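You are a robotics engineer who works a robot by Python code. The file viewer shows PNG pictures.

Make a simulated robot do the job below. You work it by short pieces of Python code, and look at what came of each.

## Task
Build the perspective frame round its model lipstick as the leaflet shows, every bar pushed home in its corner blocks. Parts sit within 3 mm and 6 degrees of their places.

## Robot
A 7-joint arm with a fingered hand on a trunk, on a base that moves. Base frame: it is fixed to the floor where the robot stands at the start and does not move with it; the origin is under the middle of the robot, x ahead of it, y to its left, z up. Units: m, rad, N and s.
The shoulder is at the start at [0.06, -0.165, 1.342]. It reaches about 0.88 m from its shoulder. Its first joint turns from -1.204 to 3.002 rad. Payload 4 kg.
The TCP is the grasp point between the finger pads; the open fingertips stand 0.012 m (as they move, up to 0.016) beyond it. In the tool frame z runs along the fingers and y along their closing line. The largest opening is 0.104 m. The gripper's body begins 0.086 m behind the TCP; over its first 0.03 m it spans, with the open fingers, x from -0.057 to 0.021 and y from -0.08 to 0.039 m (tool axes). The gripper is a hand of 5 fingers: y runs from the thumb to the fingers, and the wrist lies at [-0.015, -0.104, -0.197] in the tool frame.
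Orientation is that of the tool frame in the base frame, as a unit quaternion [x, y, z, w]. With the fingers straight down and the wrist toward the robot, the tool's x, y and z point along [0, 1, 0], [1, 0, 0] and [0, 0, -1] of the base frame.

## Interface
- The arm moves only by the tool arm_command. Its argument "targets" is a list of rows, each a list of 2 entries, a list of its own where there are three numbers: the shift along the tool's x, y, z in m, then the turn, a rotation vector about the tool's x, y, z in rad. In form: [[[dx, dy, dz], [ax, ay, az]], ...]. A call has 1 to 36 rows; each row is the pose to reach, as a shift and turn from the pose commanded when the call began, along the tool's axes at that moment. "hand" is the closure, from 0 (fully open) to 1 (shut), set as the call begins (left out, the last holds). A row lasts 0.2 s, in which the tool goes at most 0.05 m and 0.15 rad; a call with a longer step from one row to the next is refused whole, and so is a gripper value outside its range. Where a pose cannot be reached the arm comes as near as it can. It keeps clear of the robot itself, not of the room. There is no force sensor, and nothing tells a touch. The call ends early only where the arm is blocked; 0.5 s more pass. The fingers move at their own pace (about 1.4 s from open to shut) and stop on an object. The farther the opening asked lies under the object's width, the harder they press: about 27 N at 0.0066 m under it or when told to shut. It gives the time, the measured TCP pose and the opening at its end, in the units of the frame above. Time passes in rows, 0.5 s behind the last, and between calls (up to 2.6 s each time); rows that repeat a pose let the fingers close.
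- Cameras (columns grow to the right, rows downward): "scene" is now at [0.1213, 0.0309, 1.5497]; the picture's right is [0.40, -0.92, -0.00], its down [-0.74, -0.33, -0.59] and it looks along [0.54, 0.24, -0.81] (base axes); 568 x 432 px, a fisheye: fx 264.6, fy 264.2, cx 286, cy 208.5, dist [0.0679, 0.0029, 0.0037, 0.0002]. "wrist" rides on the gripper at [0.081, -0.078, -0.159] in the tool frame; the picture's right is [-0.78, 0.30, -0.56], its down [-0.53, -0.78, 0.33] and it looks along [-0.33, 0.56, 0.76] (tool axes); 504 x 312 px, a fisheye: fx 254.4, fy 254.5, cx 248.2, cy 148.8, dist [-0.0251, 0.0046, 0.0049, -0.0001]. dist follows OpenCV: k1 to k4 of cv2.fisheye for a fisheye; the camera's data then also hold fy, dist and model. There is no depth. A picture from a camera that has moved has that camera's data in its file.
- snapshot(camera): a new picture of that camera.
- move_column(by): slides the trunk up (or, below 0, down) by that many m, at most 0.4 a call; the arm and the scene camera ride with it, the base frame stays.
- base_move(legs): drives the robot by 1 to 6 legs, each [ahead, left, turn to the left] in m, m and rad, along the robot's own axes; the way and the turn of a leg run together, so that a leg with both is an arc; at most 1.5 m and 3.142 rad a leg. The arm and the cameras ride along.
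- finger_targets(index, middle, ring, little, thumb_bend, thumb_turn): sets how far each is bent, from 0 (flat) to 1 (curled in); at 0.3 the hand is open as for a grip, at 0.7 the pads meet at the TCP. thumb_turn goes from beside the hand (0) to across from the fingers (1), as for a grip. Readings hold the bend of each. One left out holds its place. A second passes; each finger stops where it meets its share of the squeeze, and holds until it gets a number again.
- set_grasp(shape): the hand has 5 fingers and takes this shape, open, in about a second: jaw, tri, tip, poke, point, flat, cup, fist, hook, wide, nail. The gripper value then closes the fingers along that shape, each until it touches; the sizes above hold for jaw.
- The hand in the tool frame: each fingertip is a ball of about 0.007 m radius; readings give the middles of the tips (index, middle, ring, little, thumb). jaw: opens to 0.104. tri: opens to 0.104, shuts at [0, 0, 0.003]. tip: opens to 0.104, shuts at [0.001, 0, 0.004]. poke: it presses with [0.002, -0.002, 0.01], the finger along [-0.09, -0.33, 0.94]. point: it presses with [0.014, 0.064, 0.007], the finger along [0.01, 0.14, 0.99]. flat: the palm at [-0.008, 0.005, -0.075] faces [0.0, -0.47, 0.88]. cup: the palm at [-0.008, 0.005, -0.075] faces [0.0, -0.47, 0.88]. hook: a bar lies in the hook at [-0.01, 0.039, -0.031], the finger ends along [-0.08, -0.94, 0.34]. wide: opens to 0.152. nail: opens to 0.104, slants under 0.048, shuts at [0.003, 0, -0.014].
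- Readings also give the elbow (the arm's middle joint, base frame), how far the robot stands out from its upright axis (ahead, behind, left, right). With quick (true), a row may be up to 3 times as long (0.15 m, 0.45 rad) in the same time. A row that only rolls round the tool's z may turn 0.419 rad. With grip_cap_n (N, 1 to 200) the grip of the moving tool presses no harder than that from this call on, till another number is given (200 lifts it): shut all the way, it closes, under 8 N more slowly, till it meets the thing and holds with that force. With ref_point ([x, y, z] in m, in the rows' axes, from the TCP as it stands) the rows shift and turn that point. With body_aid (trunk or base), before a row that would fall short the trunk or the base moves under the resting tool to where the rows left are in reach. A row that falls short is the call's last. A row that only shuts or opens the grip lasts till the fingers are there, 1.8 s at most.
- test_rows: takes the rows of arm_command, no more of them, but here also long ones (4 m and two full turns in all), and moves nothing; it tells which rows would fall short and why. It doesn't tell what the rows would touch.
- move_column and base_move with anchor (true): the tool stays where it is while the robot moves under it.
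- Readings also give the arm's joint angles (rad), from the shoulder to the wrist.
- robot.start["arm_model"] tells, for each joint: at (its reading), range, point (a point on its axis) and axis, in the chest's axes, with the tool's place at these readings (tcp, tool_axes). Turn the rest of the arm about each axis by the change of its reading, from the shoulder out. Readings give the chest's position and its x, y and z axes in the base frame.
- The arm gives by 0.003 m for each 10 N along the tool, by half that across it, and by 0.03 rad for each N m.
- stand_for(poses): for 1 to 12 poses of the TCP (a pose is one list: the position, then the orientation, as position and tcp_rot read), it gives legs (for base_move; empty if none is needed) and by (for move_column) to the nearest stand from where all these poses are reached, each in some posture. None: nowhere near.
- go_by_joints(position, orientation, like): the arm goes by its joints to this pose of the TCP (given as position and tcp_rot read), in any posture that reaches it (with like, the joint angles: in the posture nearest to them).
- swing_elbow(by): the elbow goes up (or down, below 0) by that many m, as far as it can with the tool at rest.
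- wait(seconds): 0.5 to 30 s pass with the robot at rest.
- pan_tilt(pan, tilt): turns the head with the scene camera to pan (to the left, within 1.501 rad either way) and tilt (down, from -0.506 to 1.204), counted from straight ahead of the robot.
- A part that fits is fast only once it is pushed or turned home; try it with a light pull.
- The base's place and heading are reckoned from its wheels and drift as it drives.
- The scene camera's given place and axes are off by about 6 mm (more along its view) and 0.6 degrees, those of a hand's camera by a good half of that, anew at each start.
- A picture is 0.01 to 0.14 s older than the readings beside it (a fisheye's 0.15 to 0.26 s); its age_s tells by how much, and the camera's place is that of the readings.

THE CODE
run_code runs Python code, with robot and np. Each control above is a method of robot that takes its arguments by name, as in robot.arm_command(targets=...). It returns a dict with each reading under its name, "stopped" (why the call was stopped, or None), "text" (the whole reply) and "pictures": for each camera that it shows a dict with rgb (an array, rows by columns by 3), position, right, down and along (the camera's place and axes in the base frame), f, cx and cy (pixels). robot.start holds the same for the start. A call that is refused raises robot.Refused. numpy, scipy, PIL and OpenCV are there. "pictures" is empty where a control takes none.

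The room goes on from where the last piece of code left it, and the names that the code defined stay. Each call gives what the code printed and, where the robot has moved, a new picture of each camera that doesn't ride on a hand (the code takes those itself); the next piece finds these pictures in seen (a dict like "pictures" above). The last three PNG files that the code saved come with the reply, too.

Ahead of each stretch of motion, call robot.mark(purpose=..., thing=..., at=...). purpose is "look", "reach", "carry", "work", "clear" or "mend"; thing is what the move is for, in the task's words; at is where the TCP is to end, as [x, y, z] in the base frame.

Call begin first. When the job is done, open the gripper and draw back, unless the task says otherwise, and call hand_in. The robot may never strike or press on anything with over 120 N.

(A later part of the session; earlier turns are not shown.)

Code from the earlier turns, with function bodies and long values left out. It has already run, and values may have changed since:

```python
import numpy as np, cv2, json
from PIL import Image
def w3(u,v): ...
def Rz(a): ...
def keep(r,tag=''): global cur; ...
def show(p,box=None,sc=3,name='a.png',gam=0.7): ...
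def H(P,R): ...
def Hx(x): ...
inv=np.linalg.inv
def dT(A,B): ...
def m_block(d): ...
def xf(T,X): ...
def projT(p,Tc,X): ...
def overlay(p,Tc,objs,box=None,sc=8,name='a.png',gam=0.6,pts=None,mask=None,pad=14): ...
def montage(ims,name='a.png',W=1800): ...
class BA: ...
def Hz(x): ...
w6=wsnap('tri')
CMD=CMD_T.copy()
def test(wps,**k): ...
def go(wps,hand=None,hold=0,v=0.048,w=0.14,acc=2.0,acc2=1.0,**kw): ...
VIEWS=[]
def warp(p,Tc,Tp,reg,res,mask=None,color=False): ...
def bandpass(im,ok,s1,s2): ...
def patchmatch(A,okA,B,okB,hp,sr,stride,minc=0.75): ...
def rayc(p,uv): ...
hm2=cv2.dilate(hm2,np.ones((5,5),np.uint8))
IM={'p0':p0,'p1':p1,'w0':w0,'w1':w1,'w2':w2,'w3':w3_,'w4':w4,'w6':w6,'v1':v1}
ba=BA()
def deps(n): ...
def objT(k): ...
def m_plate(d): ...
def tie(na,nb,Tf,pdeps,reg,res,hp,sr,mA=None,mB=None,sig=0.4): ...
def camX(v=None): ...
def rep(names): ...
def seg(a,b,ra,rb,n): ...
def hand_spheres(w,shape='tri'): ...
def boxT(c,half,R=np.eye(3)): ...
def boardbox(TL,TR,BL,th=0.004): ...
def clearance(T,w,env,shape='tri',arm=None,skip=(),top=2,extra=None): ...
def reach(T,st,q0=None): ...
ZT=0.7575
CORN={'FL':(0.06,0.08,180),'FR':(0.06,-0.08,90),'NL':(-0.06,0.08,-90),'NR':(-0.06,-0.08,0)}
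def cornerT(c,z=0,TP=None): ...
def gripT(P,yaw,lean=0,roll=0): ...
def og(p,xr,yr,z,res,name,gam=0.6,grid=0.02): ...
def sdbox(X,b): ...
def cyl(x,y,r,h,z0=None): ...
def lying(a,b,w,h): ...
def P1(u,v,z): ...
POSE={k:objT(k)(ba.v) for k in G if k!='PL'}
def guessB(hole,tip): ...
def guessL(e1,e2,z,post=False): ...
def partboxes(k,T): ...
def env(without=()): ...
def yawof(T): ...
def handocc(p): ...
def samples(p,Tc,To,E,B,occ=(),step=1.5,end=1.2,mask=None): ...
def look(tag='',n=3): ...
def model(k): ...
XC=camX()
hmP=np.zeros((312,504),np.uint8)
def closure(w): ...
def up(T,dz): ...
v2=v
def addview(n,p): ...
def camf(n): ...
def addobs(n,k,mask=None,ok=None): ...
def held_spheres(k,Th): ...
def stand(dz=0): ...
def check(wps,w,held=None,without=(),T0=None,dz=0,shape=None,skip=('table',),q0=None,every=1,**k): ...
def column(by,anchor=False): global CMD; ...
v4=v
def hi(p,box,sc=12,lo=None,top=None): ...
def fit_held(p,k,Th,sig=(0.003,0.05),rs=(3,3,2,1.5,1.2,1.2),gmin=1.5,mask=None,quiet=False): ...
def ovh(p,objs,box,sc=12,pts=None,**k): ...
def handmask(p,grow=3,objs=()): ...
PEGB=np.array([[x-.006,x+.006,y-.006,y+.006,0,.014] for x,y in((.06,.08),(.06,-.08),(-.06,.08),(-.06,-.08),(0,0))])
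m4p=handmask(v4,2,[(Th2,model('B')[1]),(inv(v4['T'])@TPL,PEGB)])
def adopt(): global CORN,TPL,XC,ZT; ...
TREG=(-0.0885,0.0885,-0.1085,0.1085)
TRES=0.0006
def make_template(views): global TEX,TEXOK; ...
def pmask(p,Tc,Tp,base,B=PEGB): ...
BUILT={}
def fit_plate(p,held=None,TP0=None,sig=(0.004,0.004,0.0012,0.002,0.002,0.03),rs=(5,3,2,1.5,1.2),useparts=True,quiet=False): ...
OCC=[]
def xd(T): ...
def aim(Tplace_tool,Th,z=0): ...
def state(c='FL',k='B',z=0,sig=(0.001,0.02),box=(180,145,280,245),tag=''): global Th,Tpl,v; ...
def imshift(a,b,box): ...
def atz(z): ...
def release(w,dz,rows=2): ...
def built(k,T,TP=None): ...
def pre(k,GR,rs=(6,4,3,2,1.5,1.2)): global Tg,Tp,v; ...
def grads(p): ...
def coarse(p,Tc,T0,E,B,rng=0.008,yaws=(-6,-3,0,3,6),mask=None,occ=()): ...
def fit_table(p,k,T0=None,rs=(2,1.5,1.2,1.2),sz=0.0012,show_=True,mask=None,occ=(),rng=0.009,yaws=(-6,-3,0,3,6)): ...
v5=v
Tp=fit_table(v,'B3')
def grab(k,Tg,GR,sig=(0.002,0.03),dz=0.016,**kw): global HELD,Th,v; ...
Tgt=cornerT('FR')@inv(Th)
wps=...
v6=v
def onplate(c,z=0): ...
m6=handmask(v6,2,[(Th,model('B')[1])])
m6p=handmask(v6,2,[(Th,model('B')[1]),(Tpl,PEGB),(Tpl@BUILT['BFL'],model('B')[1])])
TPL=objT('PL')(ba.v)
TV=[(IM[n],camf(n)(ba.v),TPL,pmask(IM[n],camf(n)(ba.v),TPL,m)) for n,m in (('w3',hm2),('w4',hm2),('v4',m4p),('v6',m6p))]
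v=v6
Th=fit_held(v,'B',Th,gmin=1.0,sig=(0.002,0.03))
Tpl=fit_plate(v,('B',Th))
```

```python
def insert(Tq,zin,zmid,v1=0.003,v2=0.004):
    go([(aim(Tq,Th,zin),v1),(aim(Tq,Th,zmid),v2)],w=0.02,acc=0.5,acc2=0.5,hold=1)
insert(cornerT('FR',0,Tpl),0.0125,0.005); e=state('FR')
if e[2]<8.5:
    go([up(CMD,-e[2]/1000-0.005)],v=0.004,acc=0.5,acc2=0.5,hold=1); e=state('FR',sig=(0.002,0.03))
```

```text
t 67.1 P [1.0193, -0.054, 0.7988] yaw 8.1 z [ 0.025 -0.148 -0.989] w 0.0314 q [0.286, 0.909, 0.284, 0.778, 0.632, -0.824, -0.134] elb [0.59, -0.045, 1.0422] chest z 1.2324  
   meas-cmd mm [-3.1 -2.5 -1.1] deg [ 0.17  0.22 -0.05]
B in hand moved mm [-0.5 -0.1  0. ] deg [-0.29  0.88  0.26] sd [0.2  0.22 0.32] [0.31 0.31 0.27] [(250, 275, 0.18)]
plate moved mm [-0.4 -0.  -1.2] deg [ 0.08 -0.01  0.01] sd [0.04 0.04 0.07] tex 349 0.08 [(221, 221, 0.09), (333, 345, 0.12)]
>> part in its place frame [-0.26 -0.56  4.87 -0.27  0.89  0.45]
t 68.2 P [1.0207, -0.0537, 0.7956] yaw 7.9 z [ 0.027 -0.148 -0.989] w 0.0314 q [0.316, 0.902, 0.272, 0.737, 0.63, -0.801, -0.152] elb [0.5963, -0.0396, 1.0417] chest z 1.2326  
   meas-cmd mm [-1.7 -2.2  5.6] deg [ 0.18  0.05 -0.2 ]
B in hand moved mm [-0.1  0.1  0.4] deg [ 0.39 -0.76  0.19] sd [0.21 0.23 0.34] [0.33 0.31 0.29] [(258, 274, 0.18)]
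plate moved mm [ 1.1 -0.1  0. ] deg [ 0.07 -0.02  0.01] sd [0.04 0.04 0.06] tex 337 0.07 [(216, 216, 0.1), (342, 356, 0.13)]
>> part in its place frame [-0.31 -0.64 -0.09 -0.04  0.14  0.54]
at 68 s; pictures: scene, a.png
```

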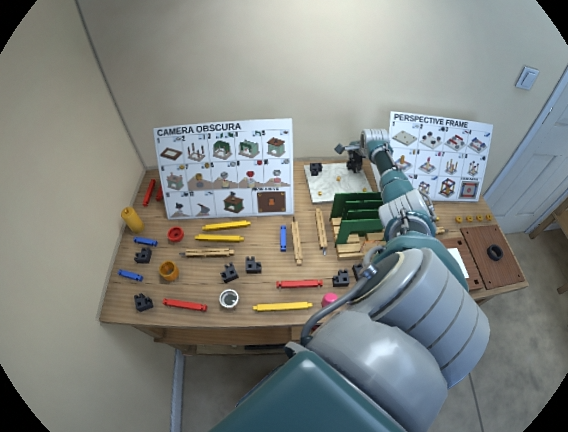

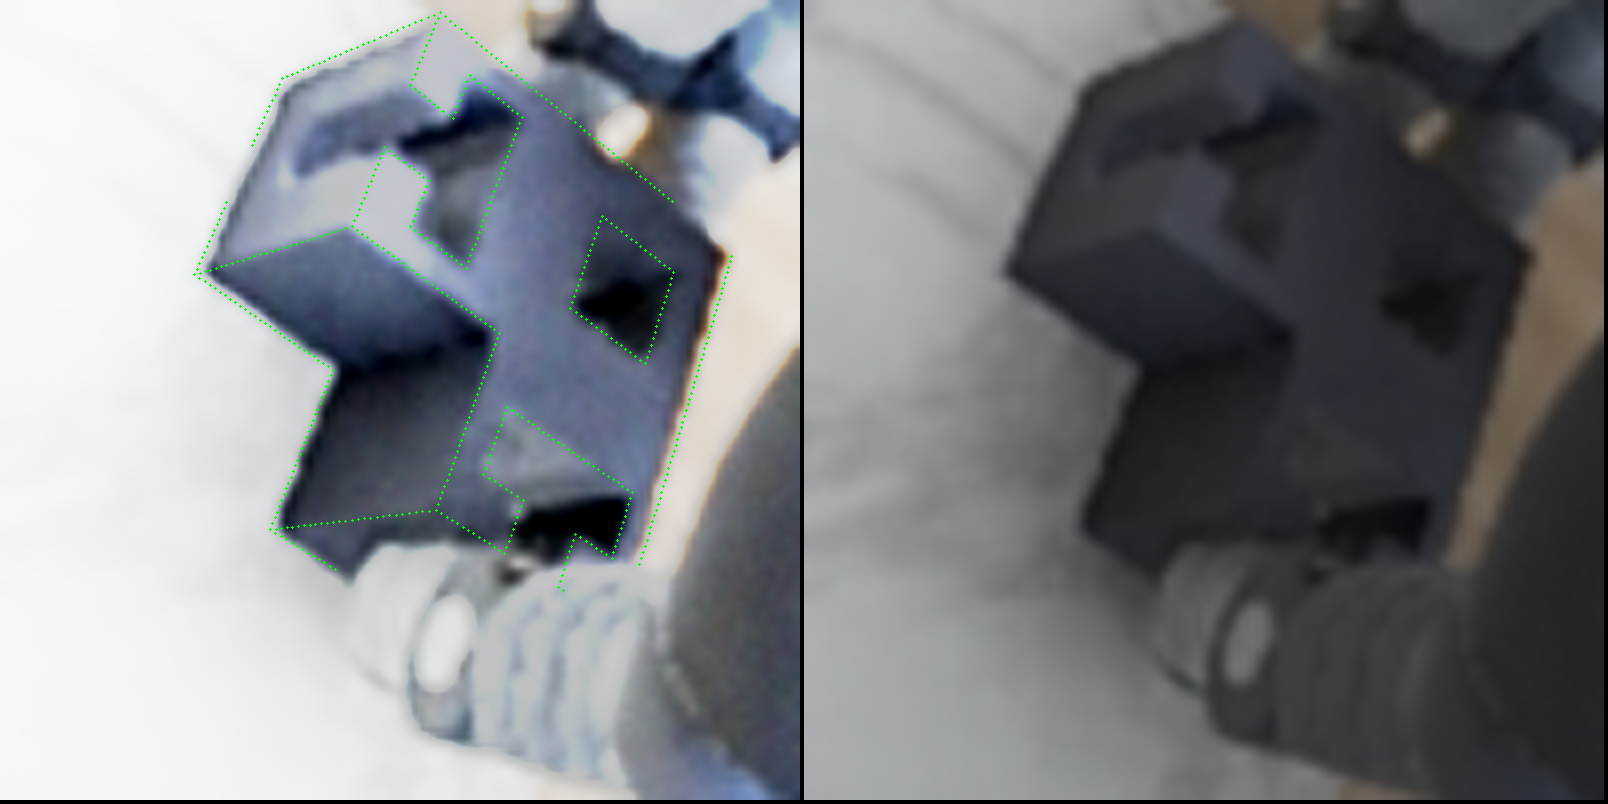

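```python
robot.mark(purpose='clear',thing='corner block on the far right peg',at=up(CMD,0.05)[:3,3].tolist())
release(0.054,0.005)
built('BFR',inv(Tpl)@Th)
GR=gripT([0,0.009,0.019],90,10); Tg=POSE['B5']@GR
wps=[(up(CMD,0.05),0.035),H([0.93,0.0,0.955],CMD[:3,:3]),H([0.77,0.10,0.955],CMD[:3,:3]),up(Tg,0.09),(up(Tg,0.033),0.025)]
q=check(wps,0.054); check([Tg],0.054,T0=up(Tg,0.035),without=['B5'],q0=q,v=0.01)
robot.mark(purpose='reach',thing='corner block for the near left peg',at=Tg[:3,3].tolist())
def pre(k,GR,**kw):
    global v,Tp,Tg
    v=look('pre '+k); Tp=fit_table(v,k,**kw); Tg=CMD@Tp@GR; print('to go',dT(Tg,CMD).round(1)); show(v,name='b.png',sc=2); return Tg
if test(wps):
    go(wps,hold=1); pre('B5',GR)
```

```text
t 69.3 P [1.0197, -0.052, 0.7953] yaw 8.1 z [ 0.025 -0.148 -0.989] w 0.0522 q [0.298, 0.902, 0.279, 0.759, 0.63, -0.812, -0.141] elb [0.5918, -0.0418, 1.041] chest z 1.2321  
   meas-cmd mm [-2.7 -0.5  0.3] deg [ 0.17  0.22 -0.05]
0:2 BFRb/tip | 1:7 BFRb/tip | 2:30 back/finger | 3:47 PF/curled | 4:62 PF/curled | 5:88 PF/curled | 6:83 green/tip | 7:62 green/tip | 8:53 green/tip | 9:54 green/tip | 10:61 green/tip | 11:75 green/curled | 12:91 green/curled | 13:110 mirror/upper | 14:91 B5a/tip | 15:73 B5a/tip | 16:52 B5b/tip | 17:31 B5b/tip | 18:20 B5b/tip | 19:18 B5b/tip | joint margin 0.04 [ 0.01  0.5  -0.47  2.13 -0.22 -1.82  1.12]
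0:35 B4a/tip | 1:33 B4a/tip | 2:29 B4a/tip | 3:27 B4a/tip | 4:26 B4a/tip | 5:26 B4a/tip | 6:26 B4a/tip | joint margin 0.18 [-0.05  0.44 -0.43  2.05 -0.29 -1.71  1.1 ]
20 rows: ok
t 74.4 P [0.625, 0.2927, 0.8109] yaw 4.7 z [ 0.014 -0.173 -0.985] w 0.0545 q [-0.014, 0.457, -0.424, 2.142, -0.258, -1.81, 1.059] elb [0.4577, -0.0007, 0.9205] chest z 1.2331  
   meas-cmd mm [-2.2 -1.   1. ] deg [0.01 0.01 0.19]
B5 moved [-0.9  4.  -0.1  0.   0.1 -0.4] sd [0.21 0.23 0.38] [(231, 237, 0.14)]
to go [  1.8   5.3 -33.5  -0.   -0.   -0.5]
at 74 s; pictures: scene, a.png, b.png
```

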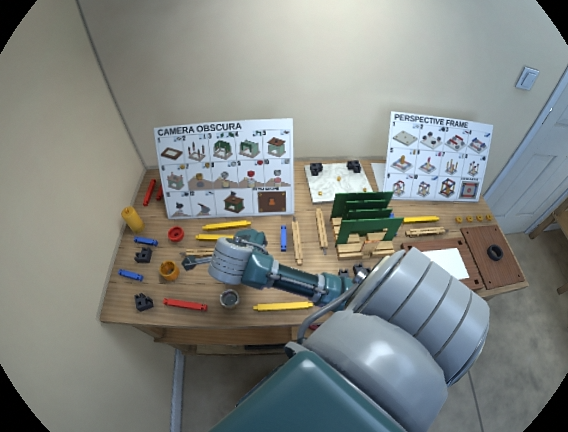

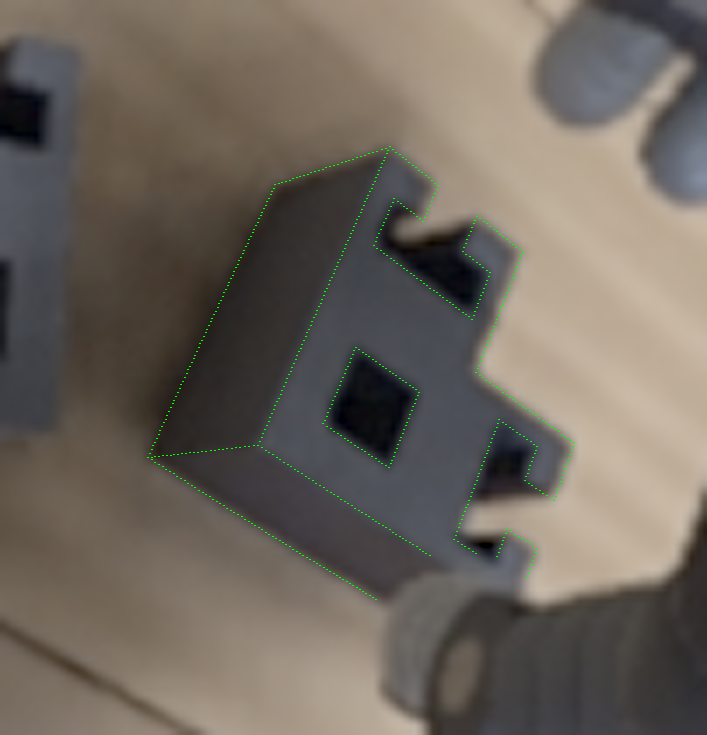

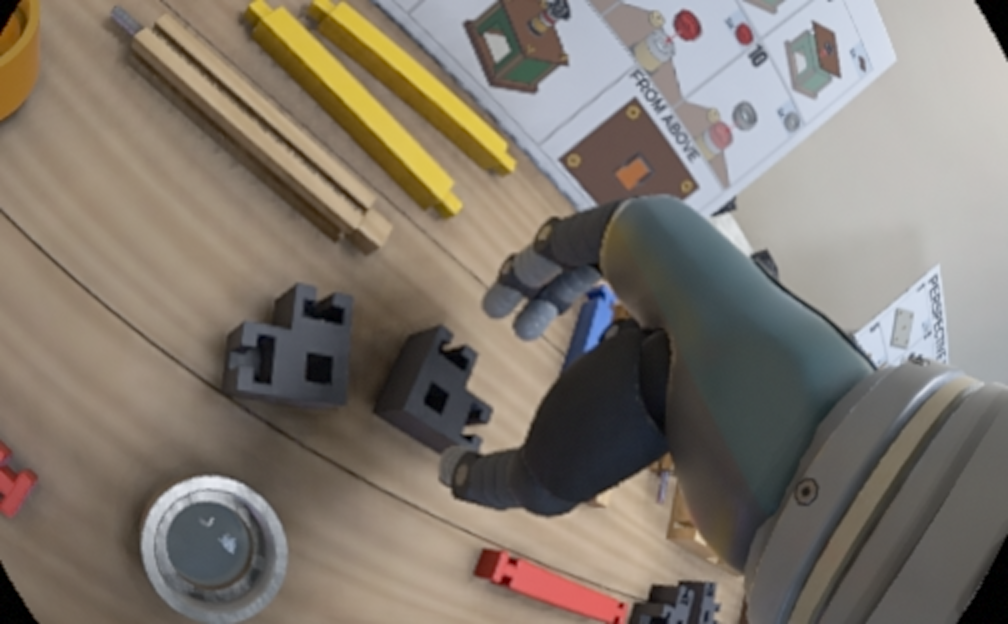

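```python
v7=v
for k in ('B4','Y1','Y2'):
    fit_table(v7,k,show_=False); POSE[k]=v7['seen'][k].copy(); POSE[k][2,3]=ZT+(0.008 if k[0]=='Y' else 0)
grab('B5',Tg,GR)
Tgt=cornerT('NL')@inv(Th)
wps=[(up(CMD,0.04),0.025),H([0.68,0.20,0.93],Tgt[:3,:3]),H([0.78,0.09,0.955],Tgt[:3,:3]),up(Tgt,0.15)@H([-0.02,0,0],np.eye(3)),up(Tgt,0.07),(up(Tgt,0.019),0.025)]
q=check(wps,0.04,('B',Th)); ok=test(wps); check([Tgt],0.054,T0=up(Tgt,0.02),q0=q,skip=('table','plate'))
```

```text
B4 moved [-0.4  3.9  0.3  0.   0.  -0.2] sd [0.15 0.08 0.34] [(311, 317, 0.18)]
Y1 moved [-1.1 -1.1  0.5  0.  -0.   0.2] sd [0.49 0.17 0.4 ] [(264, 266, 0.17)]
Y2 moved [-1.2 -0.9  0.5  0.  -0.   0.1] sd [0.27 0.12 0.28] [(311, 312, 0.17)]
6 rows: ok
t 75.8 P [0.6267, 0.2985, 0.7758] yaw 4.2 z [ 0.009 -0.174 -0.985] w 0.0545 q [-0.03, 0.433, -0.442, 2.039, -0.288, -1.716, 1.103] elb [0.4481, 0.0017, 0.9181] chest z 1.2331  
   meas-cmd mm [-2.3 -0.6 -0.6] deg [-0.06  0.22  0.2 ]
t 77.3 P [0.6267, 0.2983, 0.7757] yaw 4.2 z [ 0.009 -0.174 -0.985] w 0.0341 q [-0.031, 0.435, -0.442, 2.039, -0.288, -1.716, 1.103] elb [0.4481, 0.0017, 0.9181] chest z 1.2331  
   meas-cmd mm [-2.3 -0.8 -0.7] deg [-0.06  0.22  0.2 ]
[[0.0079, 0.0244, 0.005], [-0.0096, 0.0249, 0.0038], [-0.0257, -0.0068, -0.0601], [-0.0362, -0.008, -0.0657], [0.0008, -0.0262, 0.0025]]
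B5 moved [ 0.6 -0.3  2.3 -0.  -0.  -0.4] sd [0.34 0.38 0.48] [(149, 190, 0.19)]
grip vs plan [-0.79  0.55 -2.16  0.04 -0.    0.38]
0:23 B4a/tip | 1:26 B4a/tip | 2:41 B4a/held | 3:72 U3a/held | 4:89 U3a/held | 5:104 mirror/upper | 6:97 green/held | 7:70 green/held | 8:50 green/held | 9:44 green/held | 10:49 green/held | 11:62 green/tip | 12:63 green/tip | 13:51 green/tip | 14:48 green/thumb | 15:36 plate/held | 16:24 plate/held | 17:22 plate/held | joint margin 0.10 [-0.09  0.82  0.2   1.57  0.35 -1.15  0.54]
18 rows: ok
0:34 BFLa/finger | 1:29 BFLa/finger | 2:24 green/wrist | 3:23 BFLa/finger | joint margin 0.86 [-0.08  0.81  0.17  1.53  0.33 -1.1   0.55]
at 77 s; pictures: scene, a.png
```

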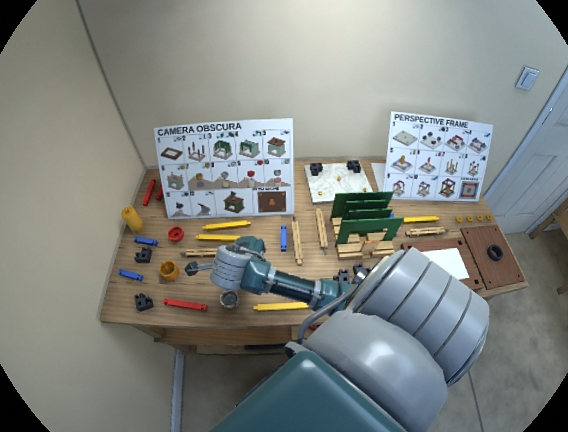

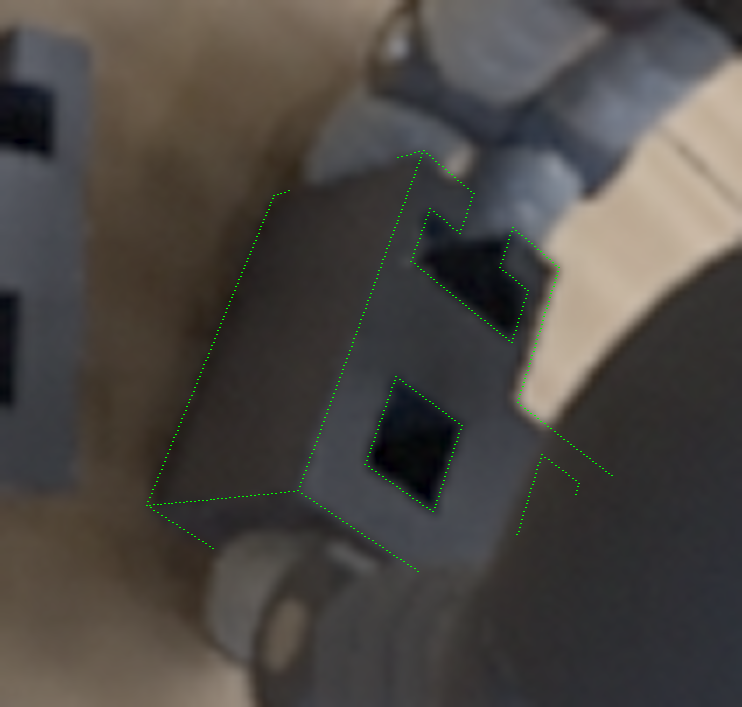

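```python
robot.mark(purpose='carry',thing='corner block to the near left peg',at=Tgt[:3,3].tolist())
go(wps,hold=1); print(cur['fingertips'])
e=state('NL',sig=(0.002,0.03)); show(v,name='b.png',sc=2);
```

```text
t 81.4 P [0.8943, 0.09, 0.8112] yaw 7.9 z [ 0.025 -0.175 -0.984] w 0.0321 q [-0.077, 0.778, 0.234, 1.587, 0.319, -1.175, 0.499] elb [0.5157, -0.0788, 0.9916] chest z 1.2312  
   meas-cmd mm [-2.5 -0.9 -0.9] deg [-0.16 -0.08 -0.07]
[[0.0079, 0.0244, 0.005], [-0.0096, 0.0249, 0.0038], [-0.0253, -0.0037, -0.0657], [-0.0367, -0.005, -0.0708], [-0.001, -0.026, 0.0032]]
B in hand moved mm [ 0.8 -0.2  0. ] deg [-0.46 -0.13  0.93] sd [0.34 0.31 0.44] [0.46 0.46 0.45] [(177, 187, 0.18)]
plate moved mm [ 0.  -0.7  0.3] deg [-0.01 -0.1   0.01] sd [0.15 0.14 0.2 ] tex 8 0.08 [(291, 347, 0.47), (83, 95, 0.19), None]
>> part in its place frame [ 0.5  -3.15 17.65 -0.53 -0.29  0.84]
at 81 s; pictures: scene, a.png, b.png
```

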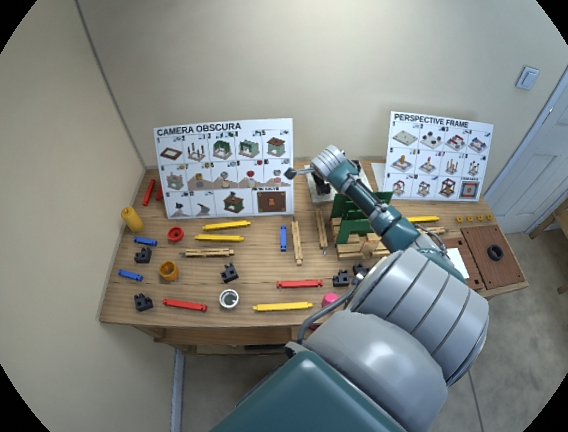

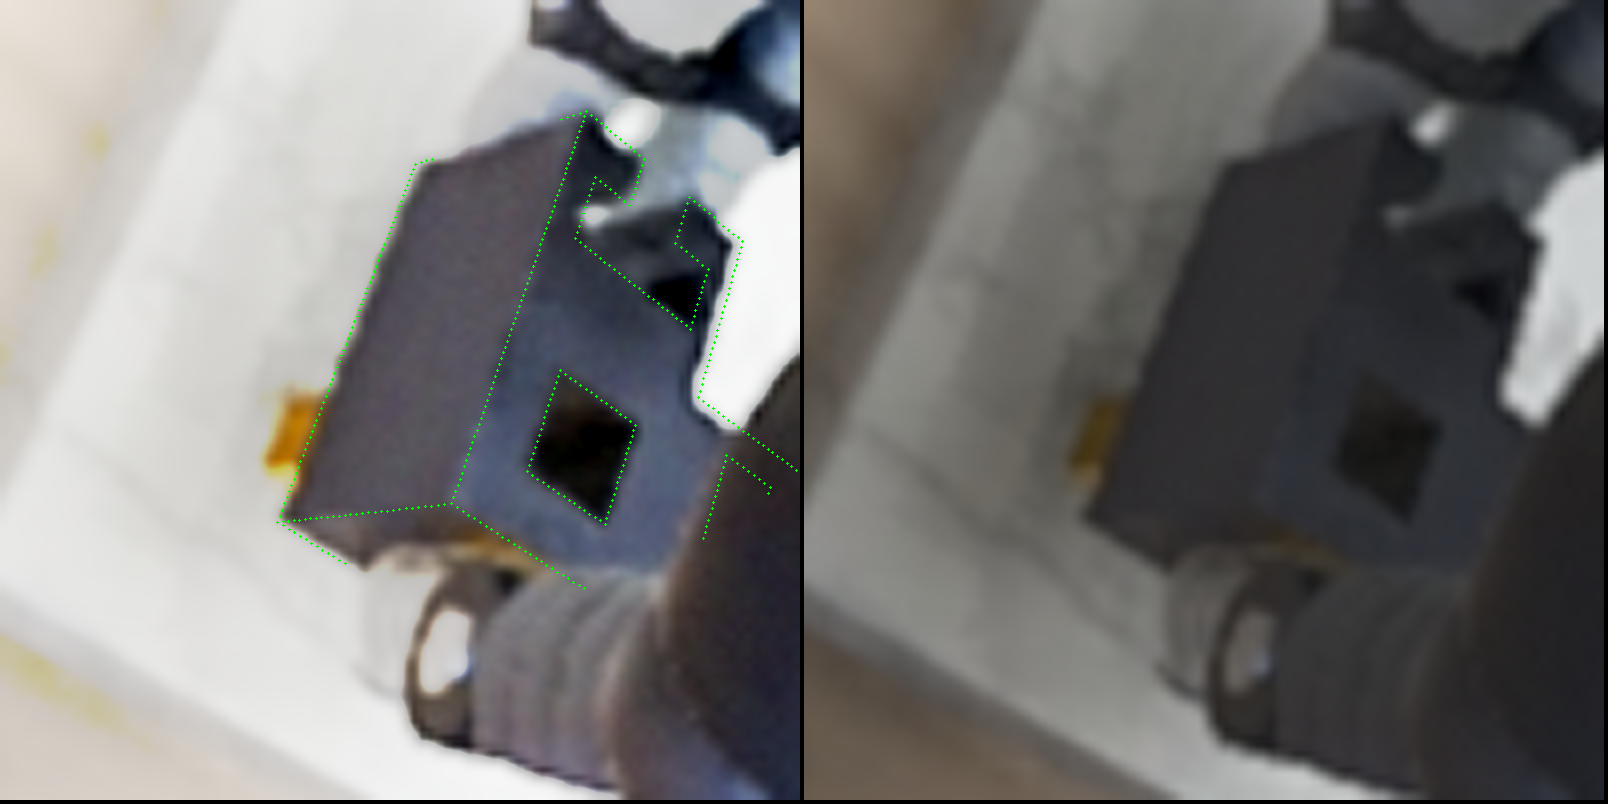

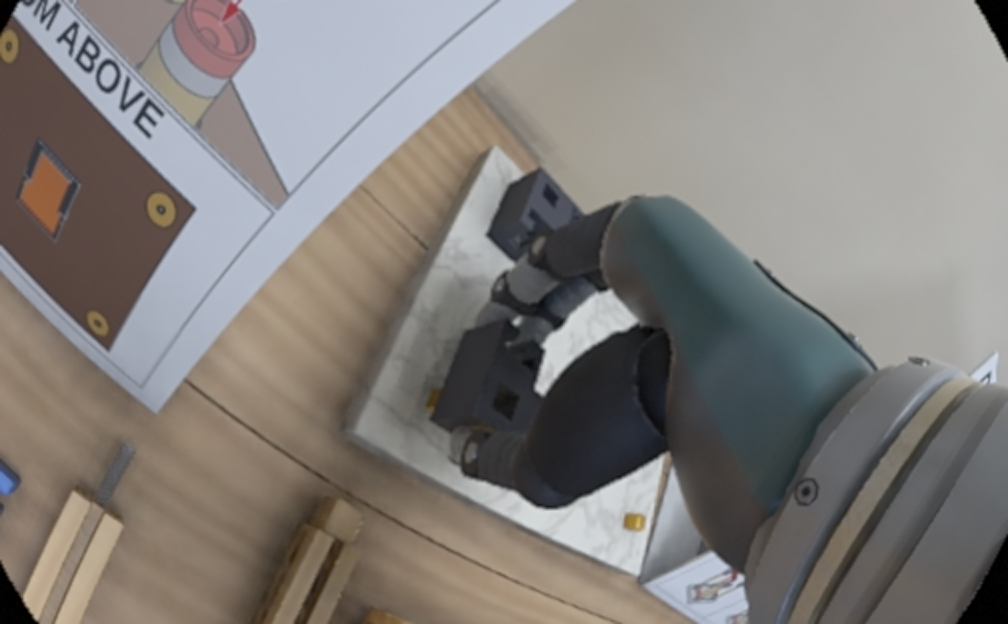

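```python
def ovall(p,Tpl,held=None,box=(150,60,340,300),sc=6,name='a.png',gam=0.7):
    objs=[(Tpl,*model('P'))]+[(Tpl@T,*model(k)) for k,T in BUILT.items() if k[0] in 'BRUY']+([] if held is None else [(held[1],*model(held[0]))])
    return overlay(p,XC,objs,box=box,sc=sc,name=name,gam=gam,mask=hmP)
ovall(v,Tpl,('B',Th),sc=7);
```

```text
at 81 s; pictures: a.png
```

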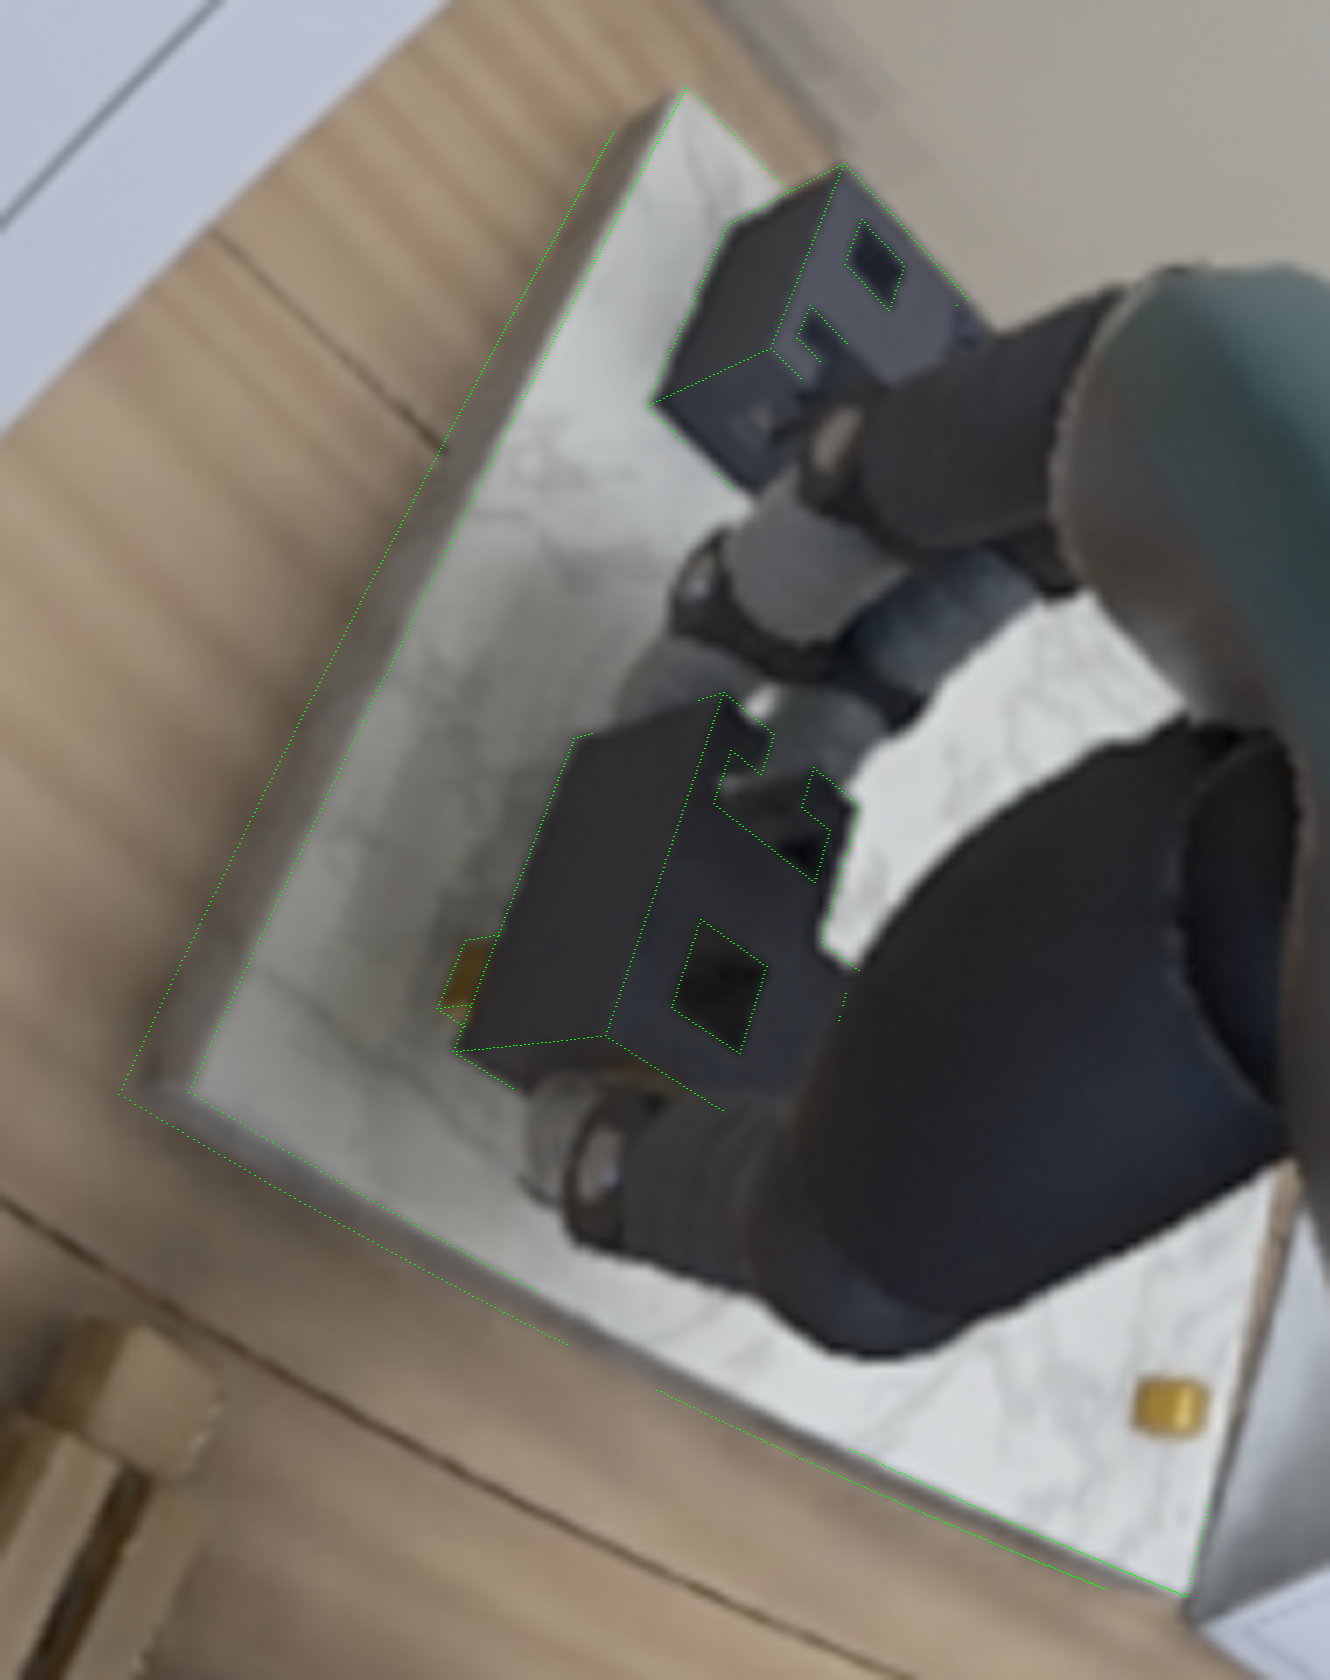

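```python
def handocc(p):
    if 'hs' not in p:
        rd=p['rd']; ft=np.array(rd['fingertips']); w=max(0,ft[:2,1].mean()-ft[4,1]-0.015) if rd['shape']!='tip' else max(0,ft[0,1]-ft[4,1]-0.015)
        S,N=hand_spheres(w,rd['shape'] if rd['shape'] in('tri','tip','jaw') else 'tri'); k=np.isin(N,['tip','finger','thumb']); S=S[k].copy(); N=N[k]
        off=(ft[0,1]+ft[4,1])/2; S[N=='tip',1]+=off
        S[:,3]+=np.where(N=='tip',0.001,0.0005); S[:,3]=np.minimum(S[:,3],0.015); p['hs']=np.c_[xf(inv(XC),S[:,:3]),S[:,3]]
    return p['hs']
for p in VIEWS: p.pop('hs',None)
hmP=np.zeros((312,504),np.uint8)
cv2.fillPoly(hmP,[(np.array([(897,380),(920,315),(950,288),(1020,290),(1310,545),(1400,532),(1512,570),(1512,936),(1118,936),(1112,850),(1050,780),(1000,685),(900,728),(810,690),(810,610),(850,545),(950,485),(905,430)])/3).astype(np.int32)],1)
import re,inspect
src='''
def fit_plate(p,held=None,TP0=None,sig=(0.004,0.004,0.0012,0.002,0.002,0.03),rs=(4,3,2,1.5,1.2),useparts=True,quiet=False,psig=0.6):
    TP0=TPL if TP0 is None else TP0; Tc=p['T']@XC; b=BA(); b.add('o',np.zeros(6),sig)
    f=lambda v:TP0@Hx(v['o'])
    ho=[] if held is None else [(held[1],model(held[0])[1])]
    base=handmask(p,1,ho); E,B=model('P')
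    sel=list(range(4))+[8+12*i+j for i,c in enumerate(('NR','NL','FR','FL')) if 'B'+c not in BUILT for j in range(8)]
    b.edge(p,['o'],lambda v:Tc,f,lambda v:(E,B),mask=base,sel=sel,occ=lambda v:[(f(v)@T,model(k)[1]) for k,T in BUILT.items()]+OCC,sig=0.45)
    if useparts:
        for k,T in BUILT.items():
            if k[0] in 'BRUY': b.edge(p,['o'],lambda v:Tc,lambda v,T=T:f(v)@T,lambda v,m=model(k):m,mask=base,occ=lambda v,k=k:[(f(v)@T2,model(k2)[1]) for k2,T2 in BUILT.items() if k2!=k]+OCC,sig=psig)
    b.solve(rs[:2]); n=0
    for sr,r in ((6,rs[2:-1]),(3,rs[-1:])):
        m=handmask(p,1,ho+[(inv(p['T'])@f(b.v),PEGB)]+[(inv(p['T'])@f(b.v)@T,model(k)[1]) for k,T in BUILT.items()]+[(inv(p['T'])@T,B_) for T,B_ in OCC])
        A,ok=warp(p,Tc,f(b.v),TREG,TRES,m); A=bandpass(np.log(np.maximum(A,5))*150,ok,0.7,7)
        mm=patchmatch(TEX,TEXOK,A,ok,10,sr,7,0.7); n=len(mm); b.terms=[]
        if n>=3:
            g=lambda ij:np.c_[TREG[0]+ij[:,0]*TRES,TREG[2]+ij[:,1]*TRES,0*ij[:,0]]
            Xt=g(mm[:,:2]); uv=projT(p,Tc,xf(f(b.v),g(mm[:,2:4]))); s=0.3*np.sqrt(1+n/50)
            b.term(['o'],lambda v:((projT(p,Tc,xf(f(v),Xt))-uv)/s).ravel(),True)
        b.solve(r)
    if not quiet: print('plate moved mm',(b.v['o'][:3]*1000).round(1),'deg',np.degrees(b.v['o'][3:]).round(2),'sd',(b.sd('o')[:3]*1000).round(2),'tex',n,round(float(np.median(np.abs(b.terms[0][1](b.v)))*s),2) if n>=3 else '',b.stats())
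    p['TP']=f(b.v); return inv(p['T'])@f(b.v)
'''
exec(src)
for e_ in ba.edges:
    if 'oPL' in e_['deps'] and 'dB' not in e_['deps']: e_['sel']=[i for i in (e_['sel'] or range(56)) if i not in(4,5,6,7)]
Tpl=fit_plate(v,('B',Th)); print(xd(inv(cornerT('NL',0,Tpl))@Th))
im=show(v,None,3,None); m=cv2.resize(handmask(v,1,[(Th,model('B')[1])]),None,fx=3,fy=3,interpolation=0); im=im.copy(); im[cv2.morphologyEx(m,cv2.MORPH_GRADIENT,np.ones((2,2),np.uint8))>0]=(255,0,0); Image.fromarray(im).save('b.png')
```

```text
plate moved mm [-0.2 -0.7  0.4] deg [ 0.06 -0.06  0.05] sd [0.13 0.14 0.16] tex 37 0.09 [(205, 206, 0.33), (90, 102, 0.16), None]
[ 0.48 -2.92 17.36 -0.5  -0.36  0.8 ]
at 81 s; pictures: b.png
```

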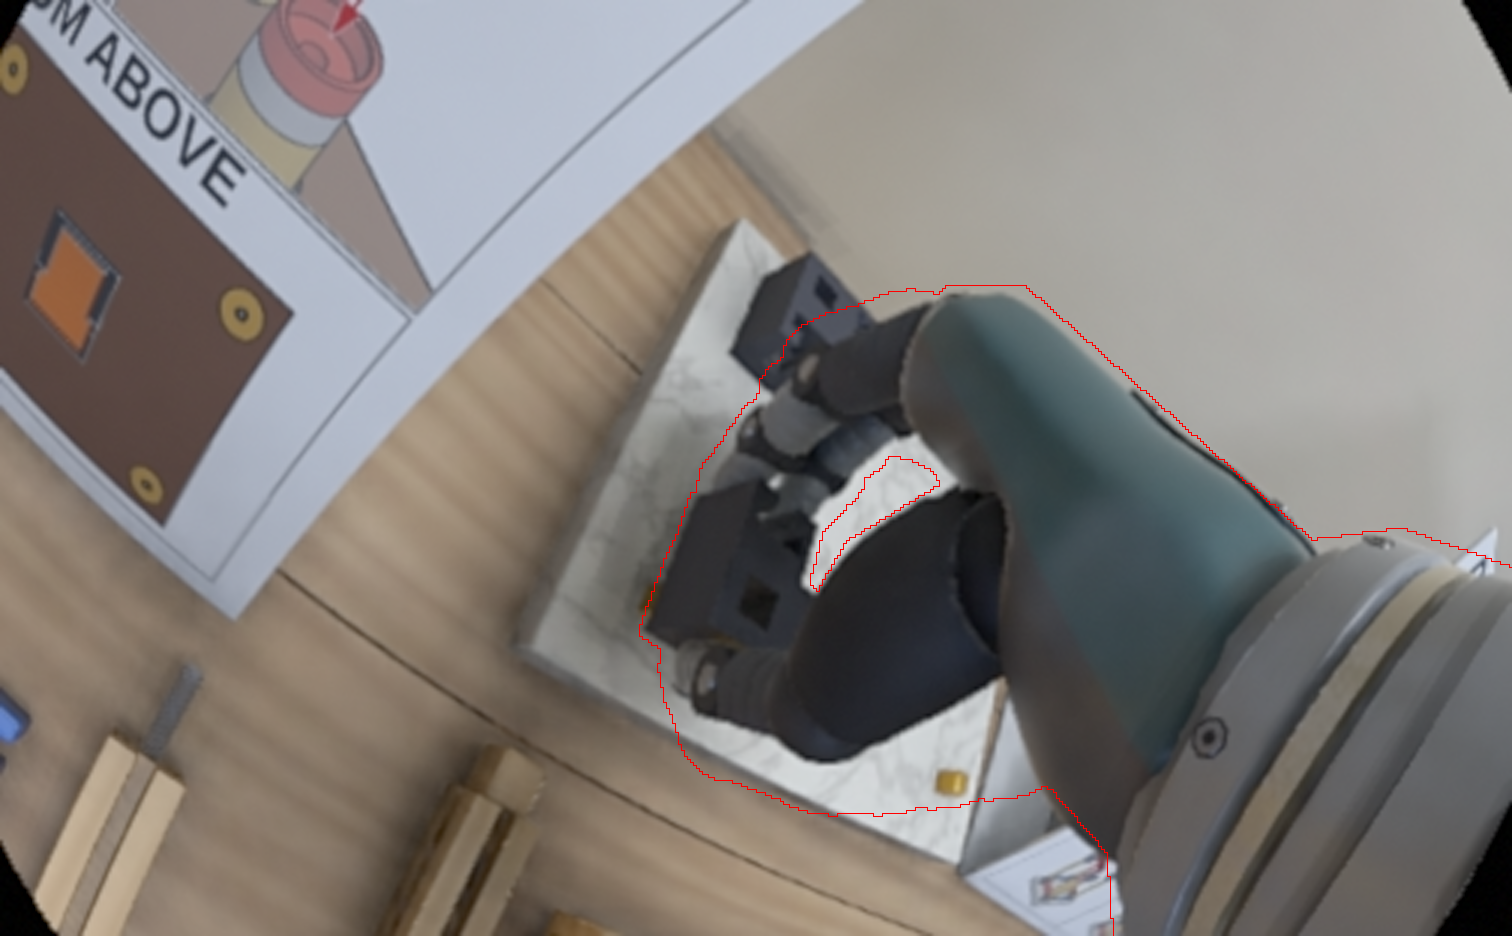

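```python
def onx(p,uv,x):
    d=XC[:3,:3]@rayc(p,np.array(w3(*uv))); return (XC[:3,3]+d*(x-XC[0,3])/d[0]).round(4)
print('w=.036 thumb IP',onx(v,(706,682),0.009),'MP',onx(v,(828,705),0.0),'base',onx(v,(920,590),0.0),'DIP',onx(v,(748,438),0.016),'PIP',onx(v,(805,377),0.019))
print('open thumb IP',onx(w6,(677,750),0.009),'MP',onx(w6,(830,700),0.0),'DIP',onx(w6,(778,375),0.016),'PIP',onx(w6,(824,349),0.019))
print('w=.022 thumb IP',onx(v4,(714,652),0.009),'MP',onx(v4,(828,690),0.0),'DIP',onx(v4,(745,439),0.016),'PIP',onx(v4,(800,380),0.019))
print('w=.046 thumb IP',onx(v2,(697,697),0.009),'MP',onx(v2,(830,712),0.0),'DIP',onx(v2,(755,410),0.016),'PIP',onx(v2,(810,352),0.019))
```

```text
w=.036 thumb IP [ 0.009  -0.036  -0.0188] MP [ 0.     -0.0398 -0.0501] base [ 0.     -0.0195 -0.0676] DIP [ 0.016   0.0295 -0.0099] PIP [ 0.019   0.0347 -0.0353]
open thumb IP [ 0.009  -0.0518 -0.0168] MP [ 0.     -0.0388 -0.0503] DIP [ 0.016   0.0498 -0.0137] PIP [ 0.019   0.0413 -0.04  ]
w=.022 thumb IP [ 0.009  -0.0287 -0.0177] MP [ 0.     -0.0366 -0.0488] DIP [ 0.016   0.0299 -0.0083] PIP [ 0.019   0.0348 -0.0333]
w=.046 thumb IP [ 0.009  -0.0394 -0.0172] MP [ 0.     -0.0412 -0.0512] DIP [ 0.016   0.0402 -0.0076] PIP [ 0.019   0.0442 -0.0335]
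at 81 s; pictures: none, as the robot has not moved
```

```python
def handocc(p):
    if 'hs' not in p:
        rd=p['rd']; ft=np.array(rd['fingertips']); S=[]
        for i,(dx) in ((0,0),(1,0)):
            t=ft[i]
            if t[2]<-0.03: continue
            f=np.clip((t[1]-0.012)/0.046,0,1); dip=t+[0.001,0.012-0.013*f,-0.011-0.001*f]; pip=np.array([t[0]+0.003,0.037+0.012*f,-0.031-0.004*f])
            S+=[seg(t,dip,0.0075,0.008,4),seg(dip,pip,0.008,0.0095,5),seg(pip,(t[0]+0.003,0.029,-0.065),0.0095,0.011,5)]
        t=ft[4]; f=np.clip((-t[1]-0.012)/0.047,0,1); ip=np.array([0,-0.0235-0.028*f**0.8,-0.014+0.004*f]); mp=np.array([0,-0.0365-0.005*f,-0.05])
        S+=[seg(t,ip,0.009,0.0095,4),seg(ip,mp,0.0095,0.012,6),seg(mp,(0,-0.02,-0.068),0.0125,0.016,4)]
        S=np.vstack(S); p['hs']=np.c_[xf(inv(XC),S[:,:3]),S[:,3]]
    return p['hs']
for p in VIEWS: p.pop('hs',None)
def showmask(p,objs=(),box=(180,80,360,290)):
    im=show(p,box,3,None).copy(); m=cv2.resize(handmask(p,1,objs)[box[1]:box[3],box[0]:box[2]],None,fx=3,fy=3,interpolation=0); im[cv2.morphologyEx(m,cv2.MORPH_GRADIENT,np.ones((2,2),np.uint8))>0]=(255,0,0); return im
w6['usehand']=False
montage([showmask(p) for p in (v,v4,v5)],'b.png')
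Th=fit_held(v,'B',Th,gmin=1.0,sig=(0.001,0.02)); Tpl=fit_plate(v,('B',Th)); print(xd(inv(cornerT('NL',0,Tpl))@Th))
```

```text
B in hand moved mm [ 0. -0.  0.] deg [-0.01 -0.05  0.07] sd [0.3  0.26 0.38] [0.42 0.44 0.41] [(177, 186, 0.17)]
plate moved mm [-0.1 -0.7  0.4] deg [ 0.05 -0.06  0.07] sd [0.1  0.14 0.14] tex 82 0.11 [(280, 284, 0.19), (106, 120, 0.16), None]
[ 0.49 -2.93 17.38 -0.51 -0.4   0.85]
at 81 s; pictures: b.png
```

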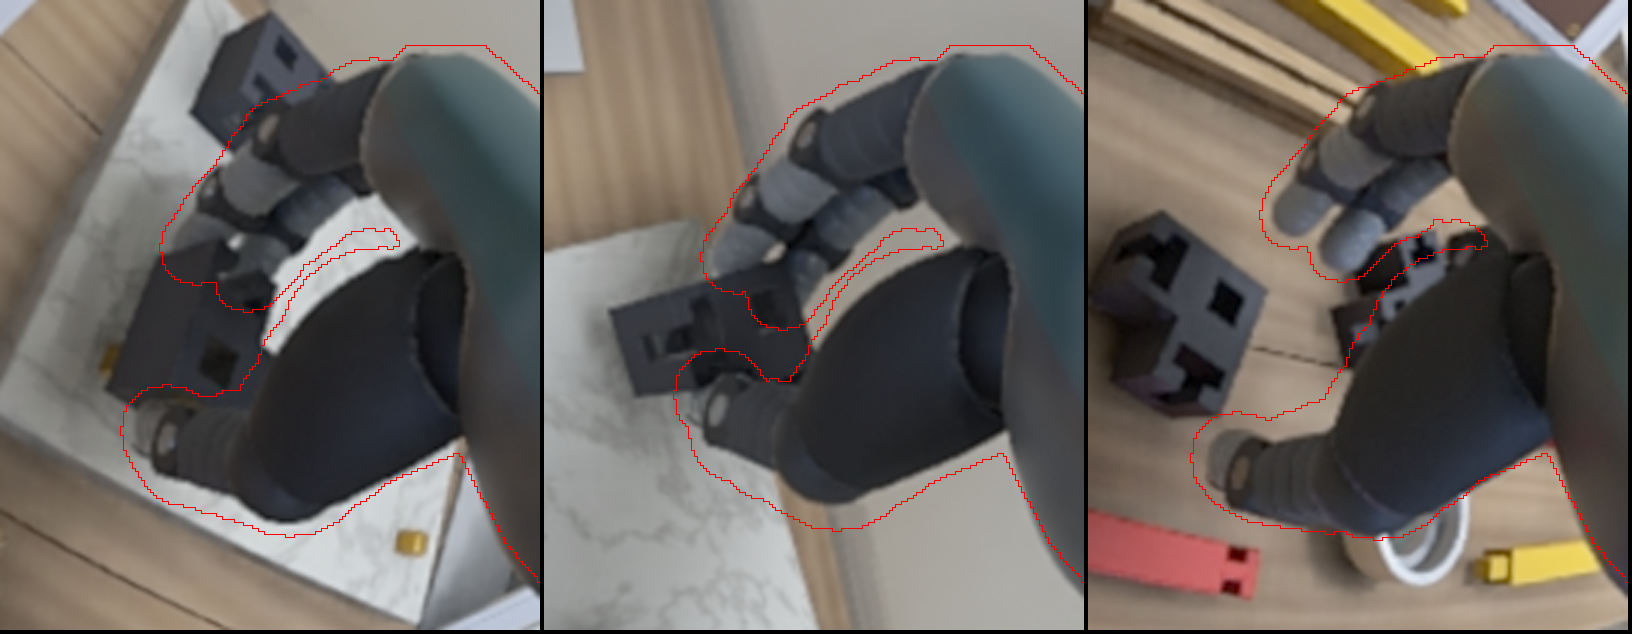

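```python
CMD[:3,3]+=[-0.0023,-0.0009,0]
def seat_block(c,z0=0,press=0.005):
    robot.mark(purpose='work',thing='press the corner block on at '+c,at=aim(cornerT(c,z0,Tpl),Th,0)[:3,3].tolist())
    go([aim(cornerT(c,z0,Tpl),Th,0.0135)],v=0.003,w=0.02,acc=0.5,acc2=0.5,hold=1); e=state(c,z=z0)
    if np.abs(e[:2]).max()>1.6: print('still off'); return
    Tq=cornerT(c,z0,Tpl)@H([0.3*e[0]/1000,0.3*e[1]/1000,0],np.eye(3))
    insert(Tq,min(0.0125,e[2]/1000-0.001),0.005); e=state(c,z=z0)
    if e[2]<8.5:
        go([up(CMD,-e[2]/1000-press)],v=0.004,acc=0.5,acc2=0.5,hold=1); e=state(c,z=z0,sig=(0.002,0.03))
    return e
e=seat_block('NL')
```

```text
t 82.6 P [0.8971, 0.0914, 0.8075] yaw 7.4 z [ 0.028 -0.165 -0.986] w 0.0314 q [-0.072, 0.771, 0.236, 1.573, 0.311, -1.159, 0.504] elb [0.5185, -0.0729, 0.9922] chest z 1.2312  
   meas-cmd mm [-0.1  0.8 -0.8] deg [-0.03  0.13  0.32]
B in hand moved mm [-0.1 -0.   0. ] deg [-0.05  0.17 -0.03] sd [0.3  0.26 0.38] [0.42 0.44 0.42] [(172, 187, 0.16)]
plate moved mm [0.1 0.7 0.3] deg [ 0.   -0.    0.04] sd [0.09 0.14 0.13] tex 98 0.13 [(282, 284, 0.21), (107, 120, 0.14), None]
>> part in its place frame [ 0.92 -0.33 14.03 -0.2   0.35  0.38]
t 84.2 P [0.8979, 0.0897, 0.7989] yaw 6.7 z [ 0.034 -0.174 -0.984] w 0.0314 q [-0.065, 0.757, 0.22, 1.557, 0.279, -1.145, 0.518] elb [0.5131, -0.0718, 0.986] chest z 1.2312  
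   meas-cmd mm [ 0.6 -1.6 -0.4] deg [-0.25 -0.12  0.01]
B in hand moved mm [-0.6 -0.  -0. ] deg [-0.12  0.13 -0.11] sd [0.31 0.28 0.39] [0.39 0.46 0.4 ] [(167, 187, 0.17)]
plate moved mm [-0.1 -0.7  0.2] deg [-0.01  0.01 -0.06] sd [0.09 0.15 0.13] tex 90 0.11 [(268, 275, 0.23), (107, 119, 0.15), None]
>> part in its place frame [ 0.35  0.3   5.03  0.07 -0.11 -0.23]
t 85.3 P [0.8973, 0.0921, 0.7933] yaw 6.9 z [ 0.039 -0.173 -0.984] w 0.0314 q [-0.061, 0.749, 0.213, 1.538, 0.269, -1.124, 0.52] elb [0.5127, -0.0684, 0.9858] chest z 1.2316  
   meas-cmd mm [-0.   0.8  4. ] deg [-0.16 -0.34  0.19]
B in hand moved mm [ 0.3 -0.1  0.9] deg [-0.47  0.28  0.53] sd [0.35 0.36 0.47] [0.42 0.46 0.41] [(164, 186, 0.15)]
plate moved mm [ 0.7  0.2 -0.3] deg [ 0.09 -0.07  0.03] sd [0.1  0.16 0.13] tex 94 0.11 [(261, 267, 0.35), (109, 120, 0.15), None]
>> part in its place frame [ 0.07  0.02 -0.26 -0.21  0.14  0.3 ]
at 85 s; pictures: scene, a.png
```

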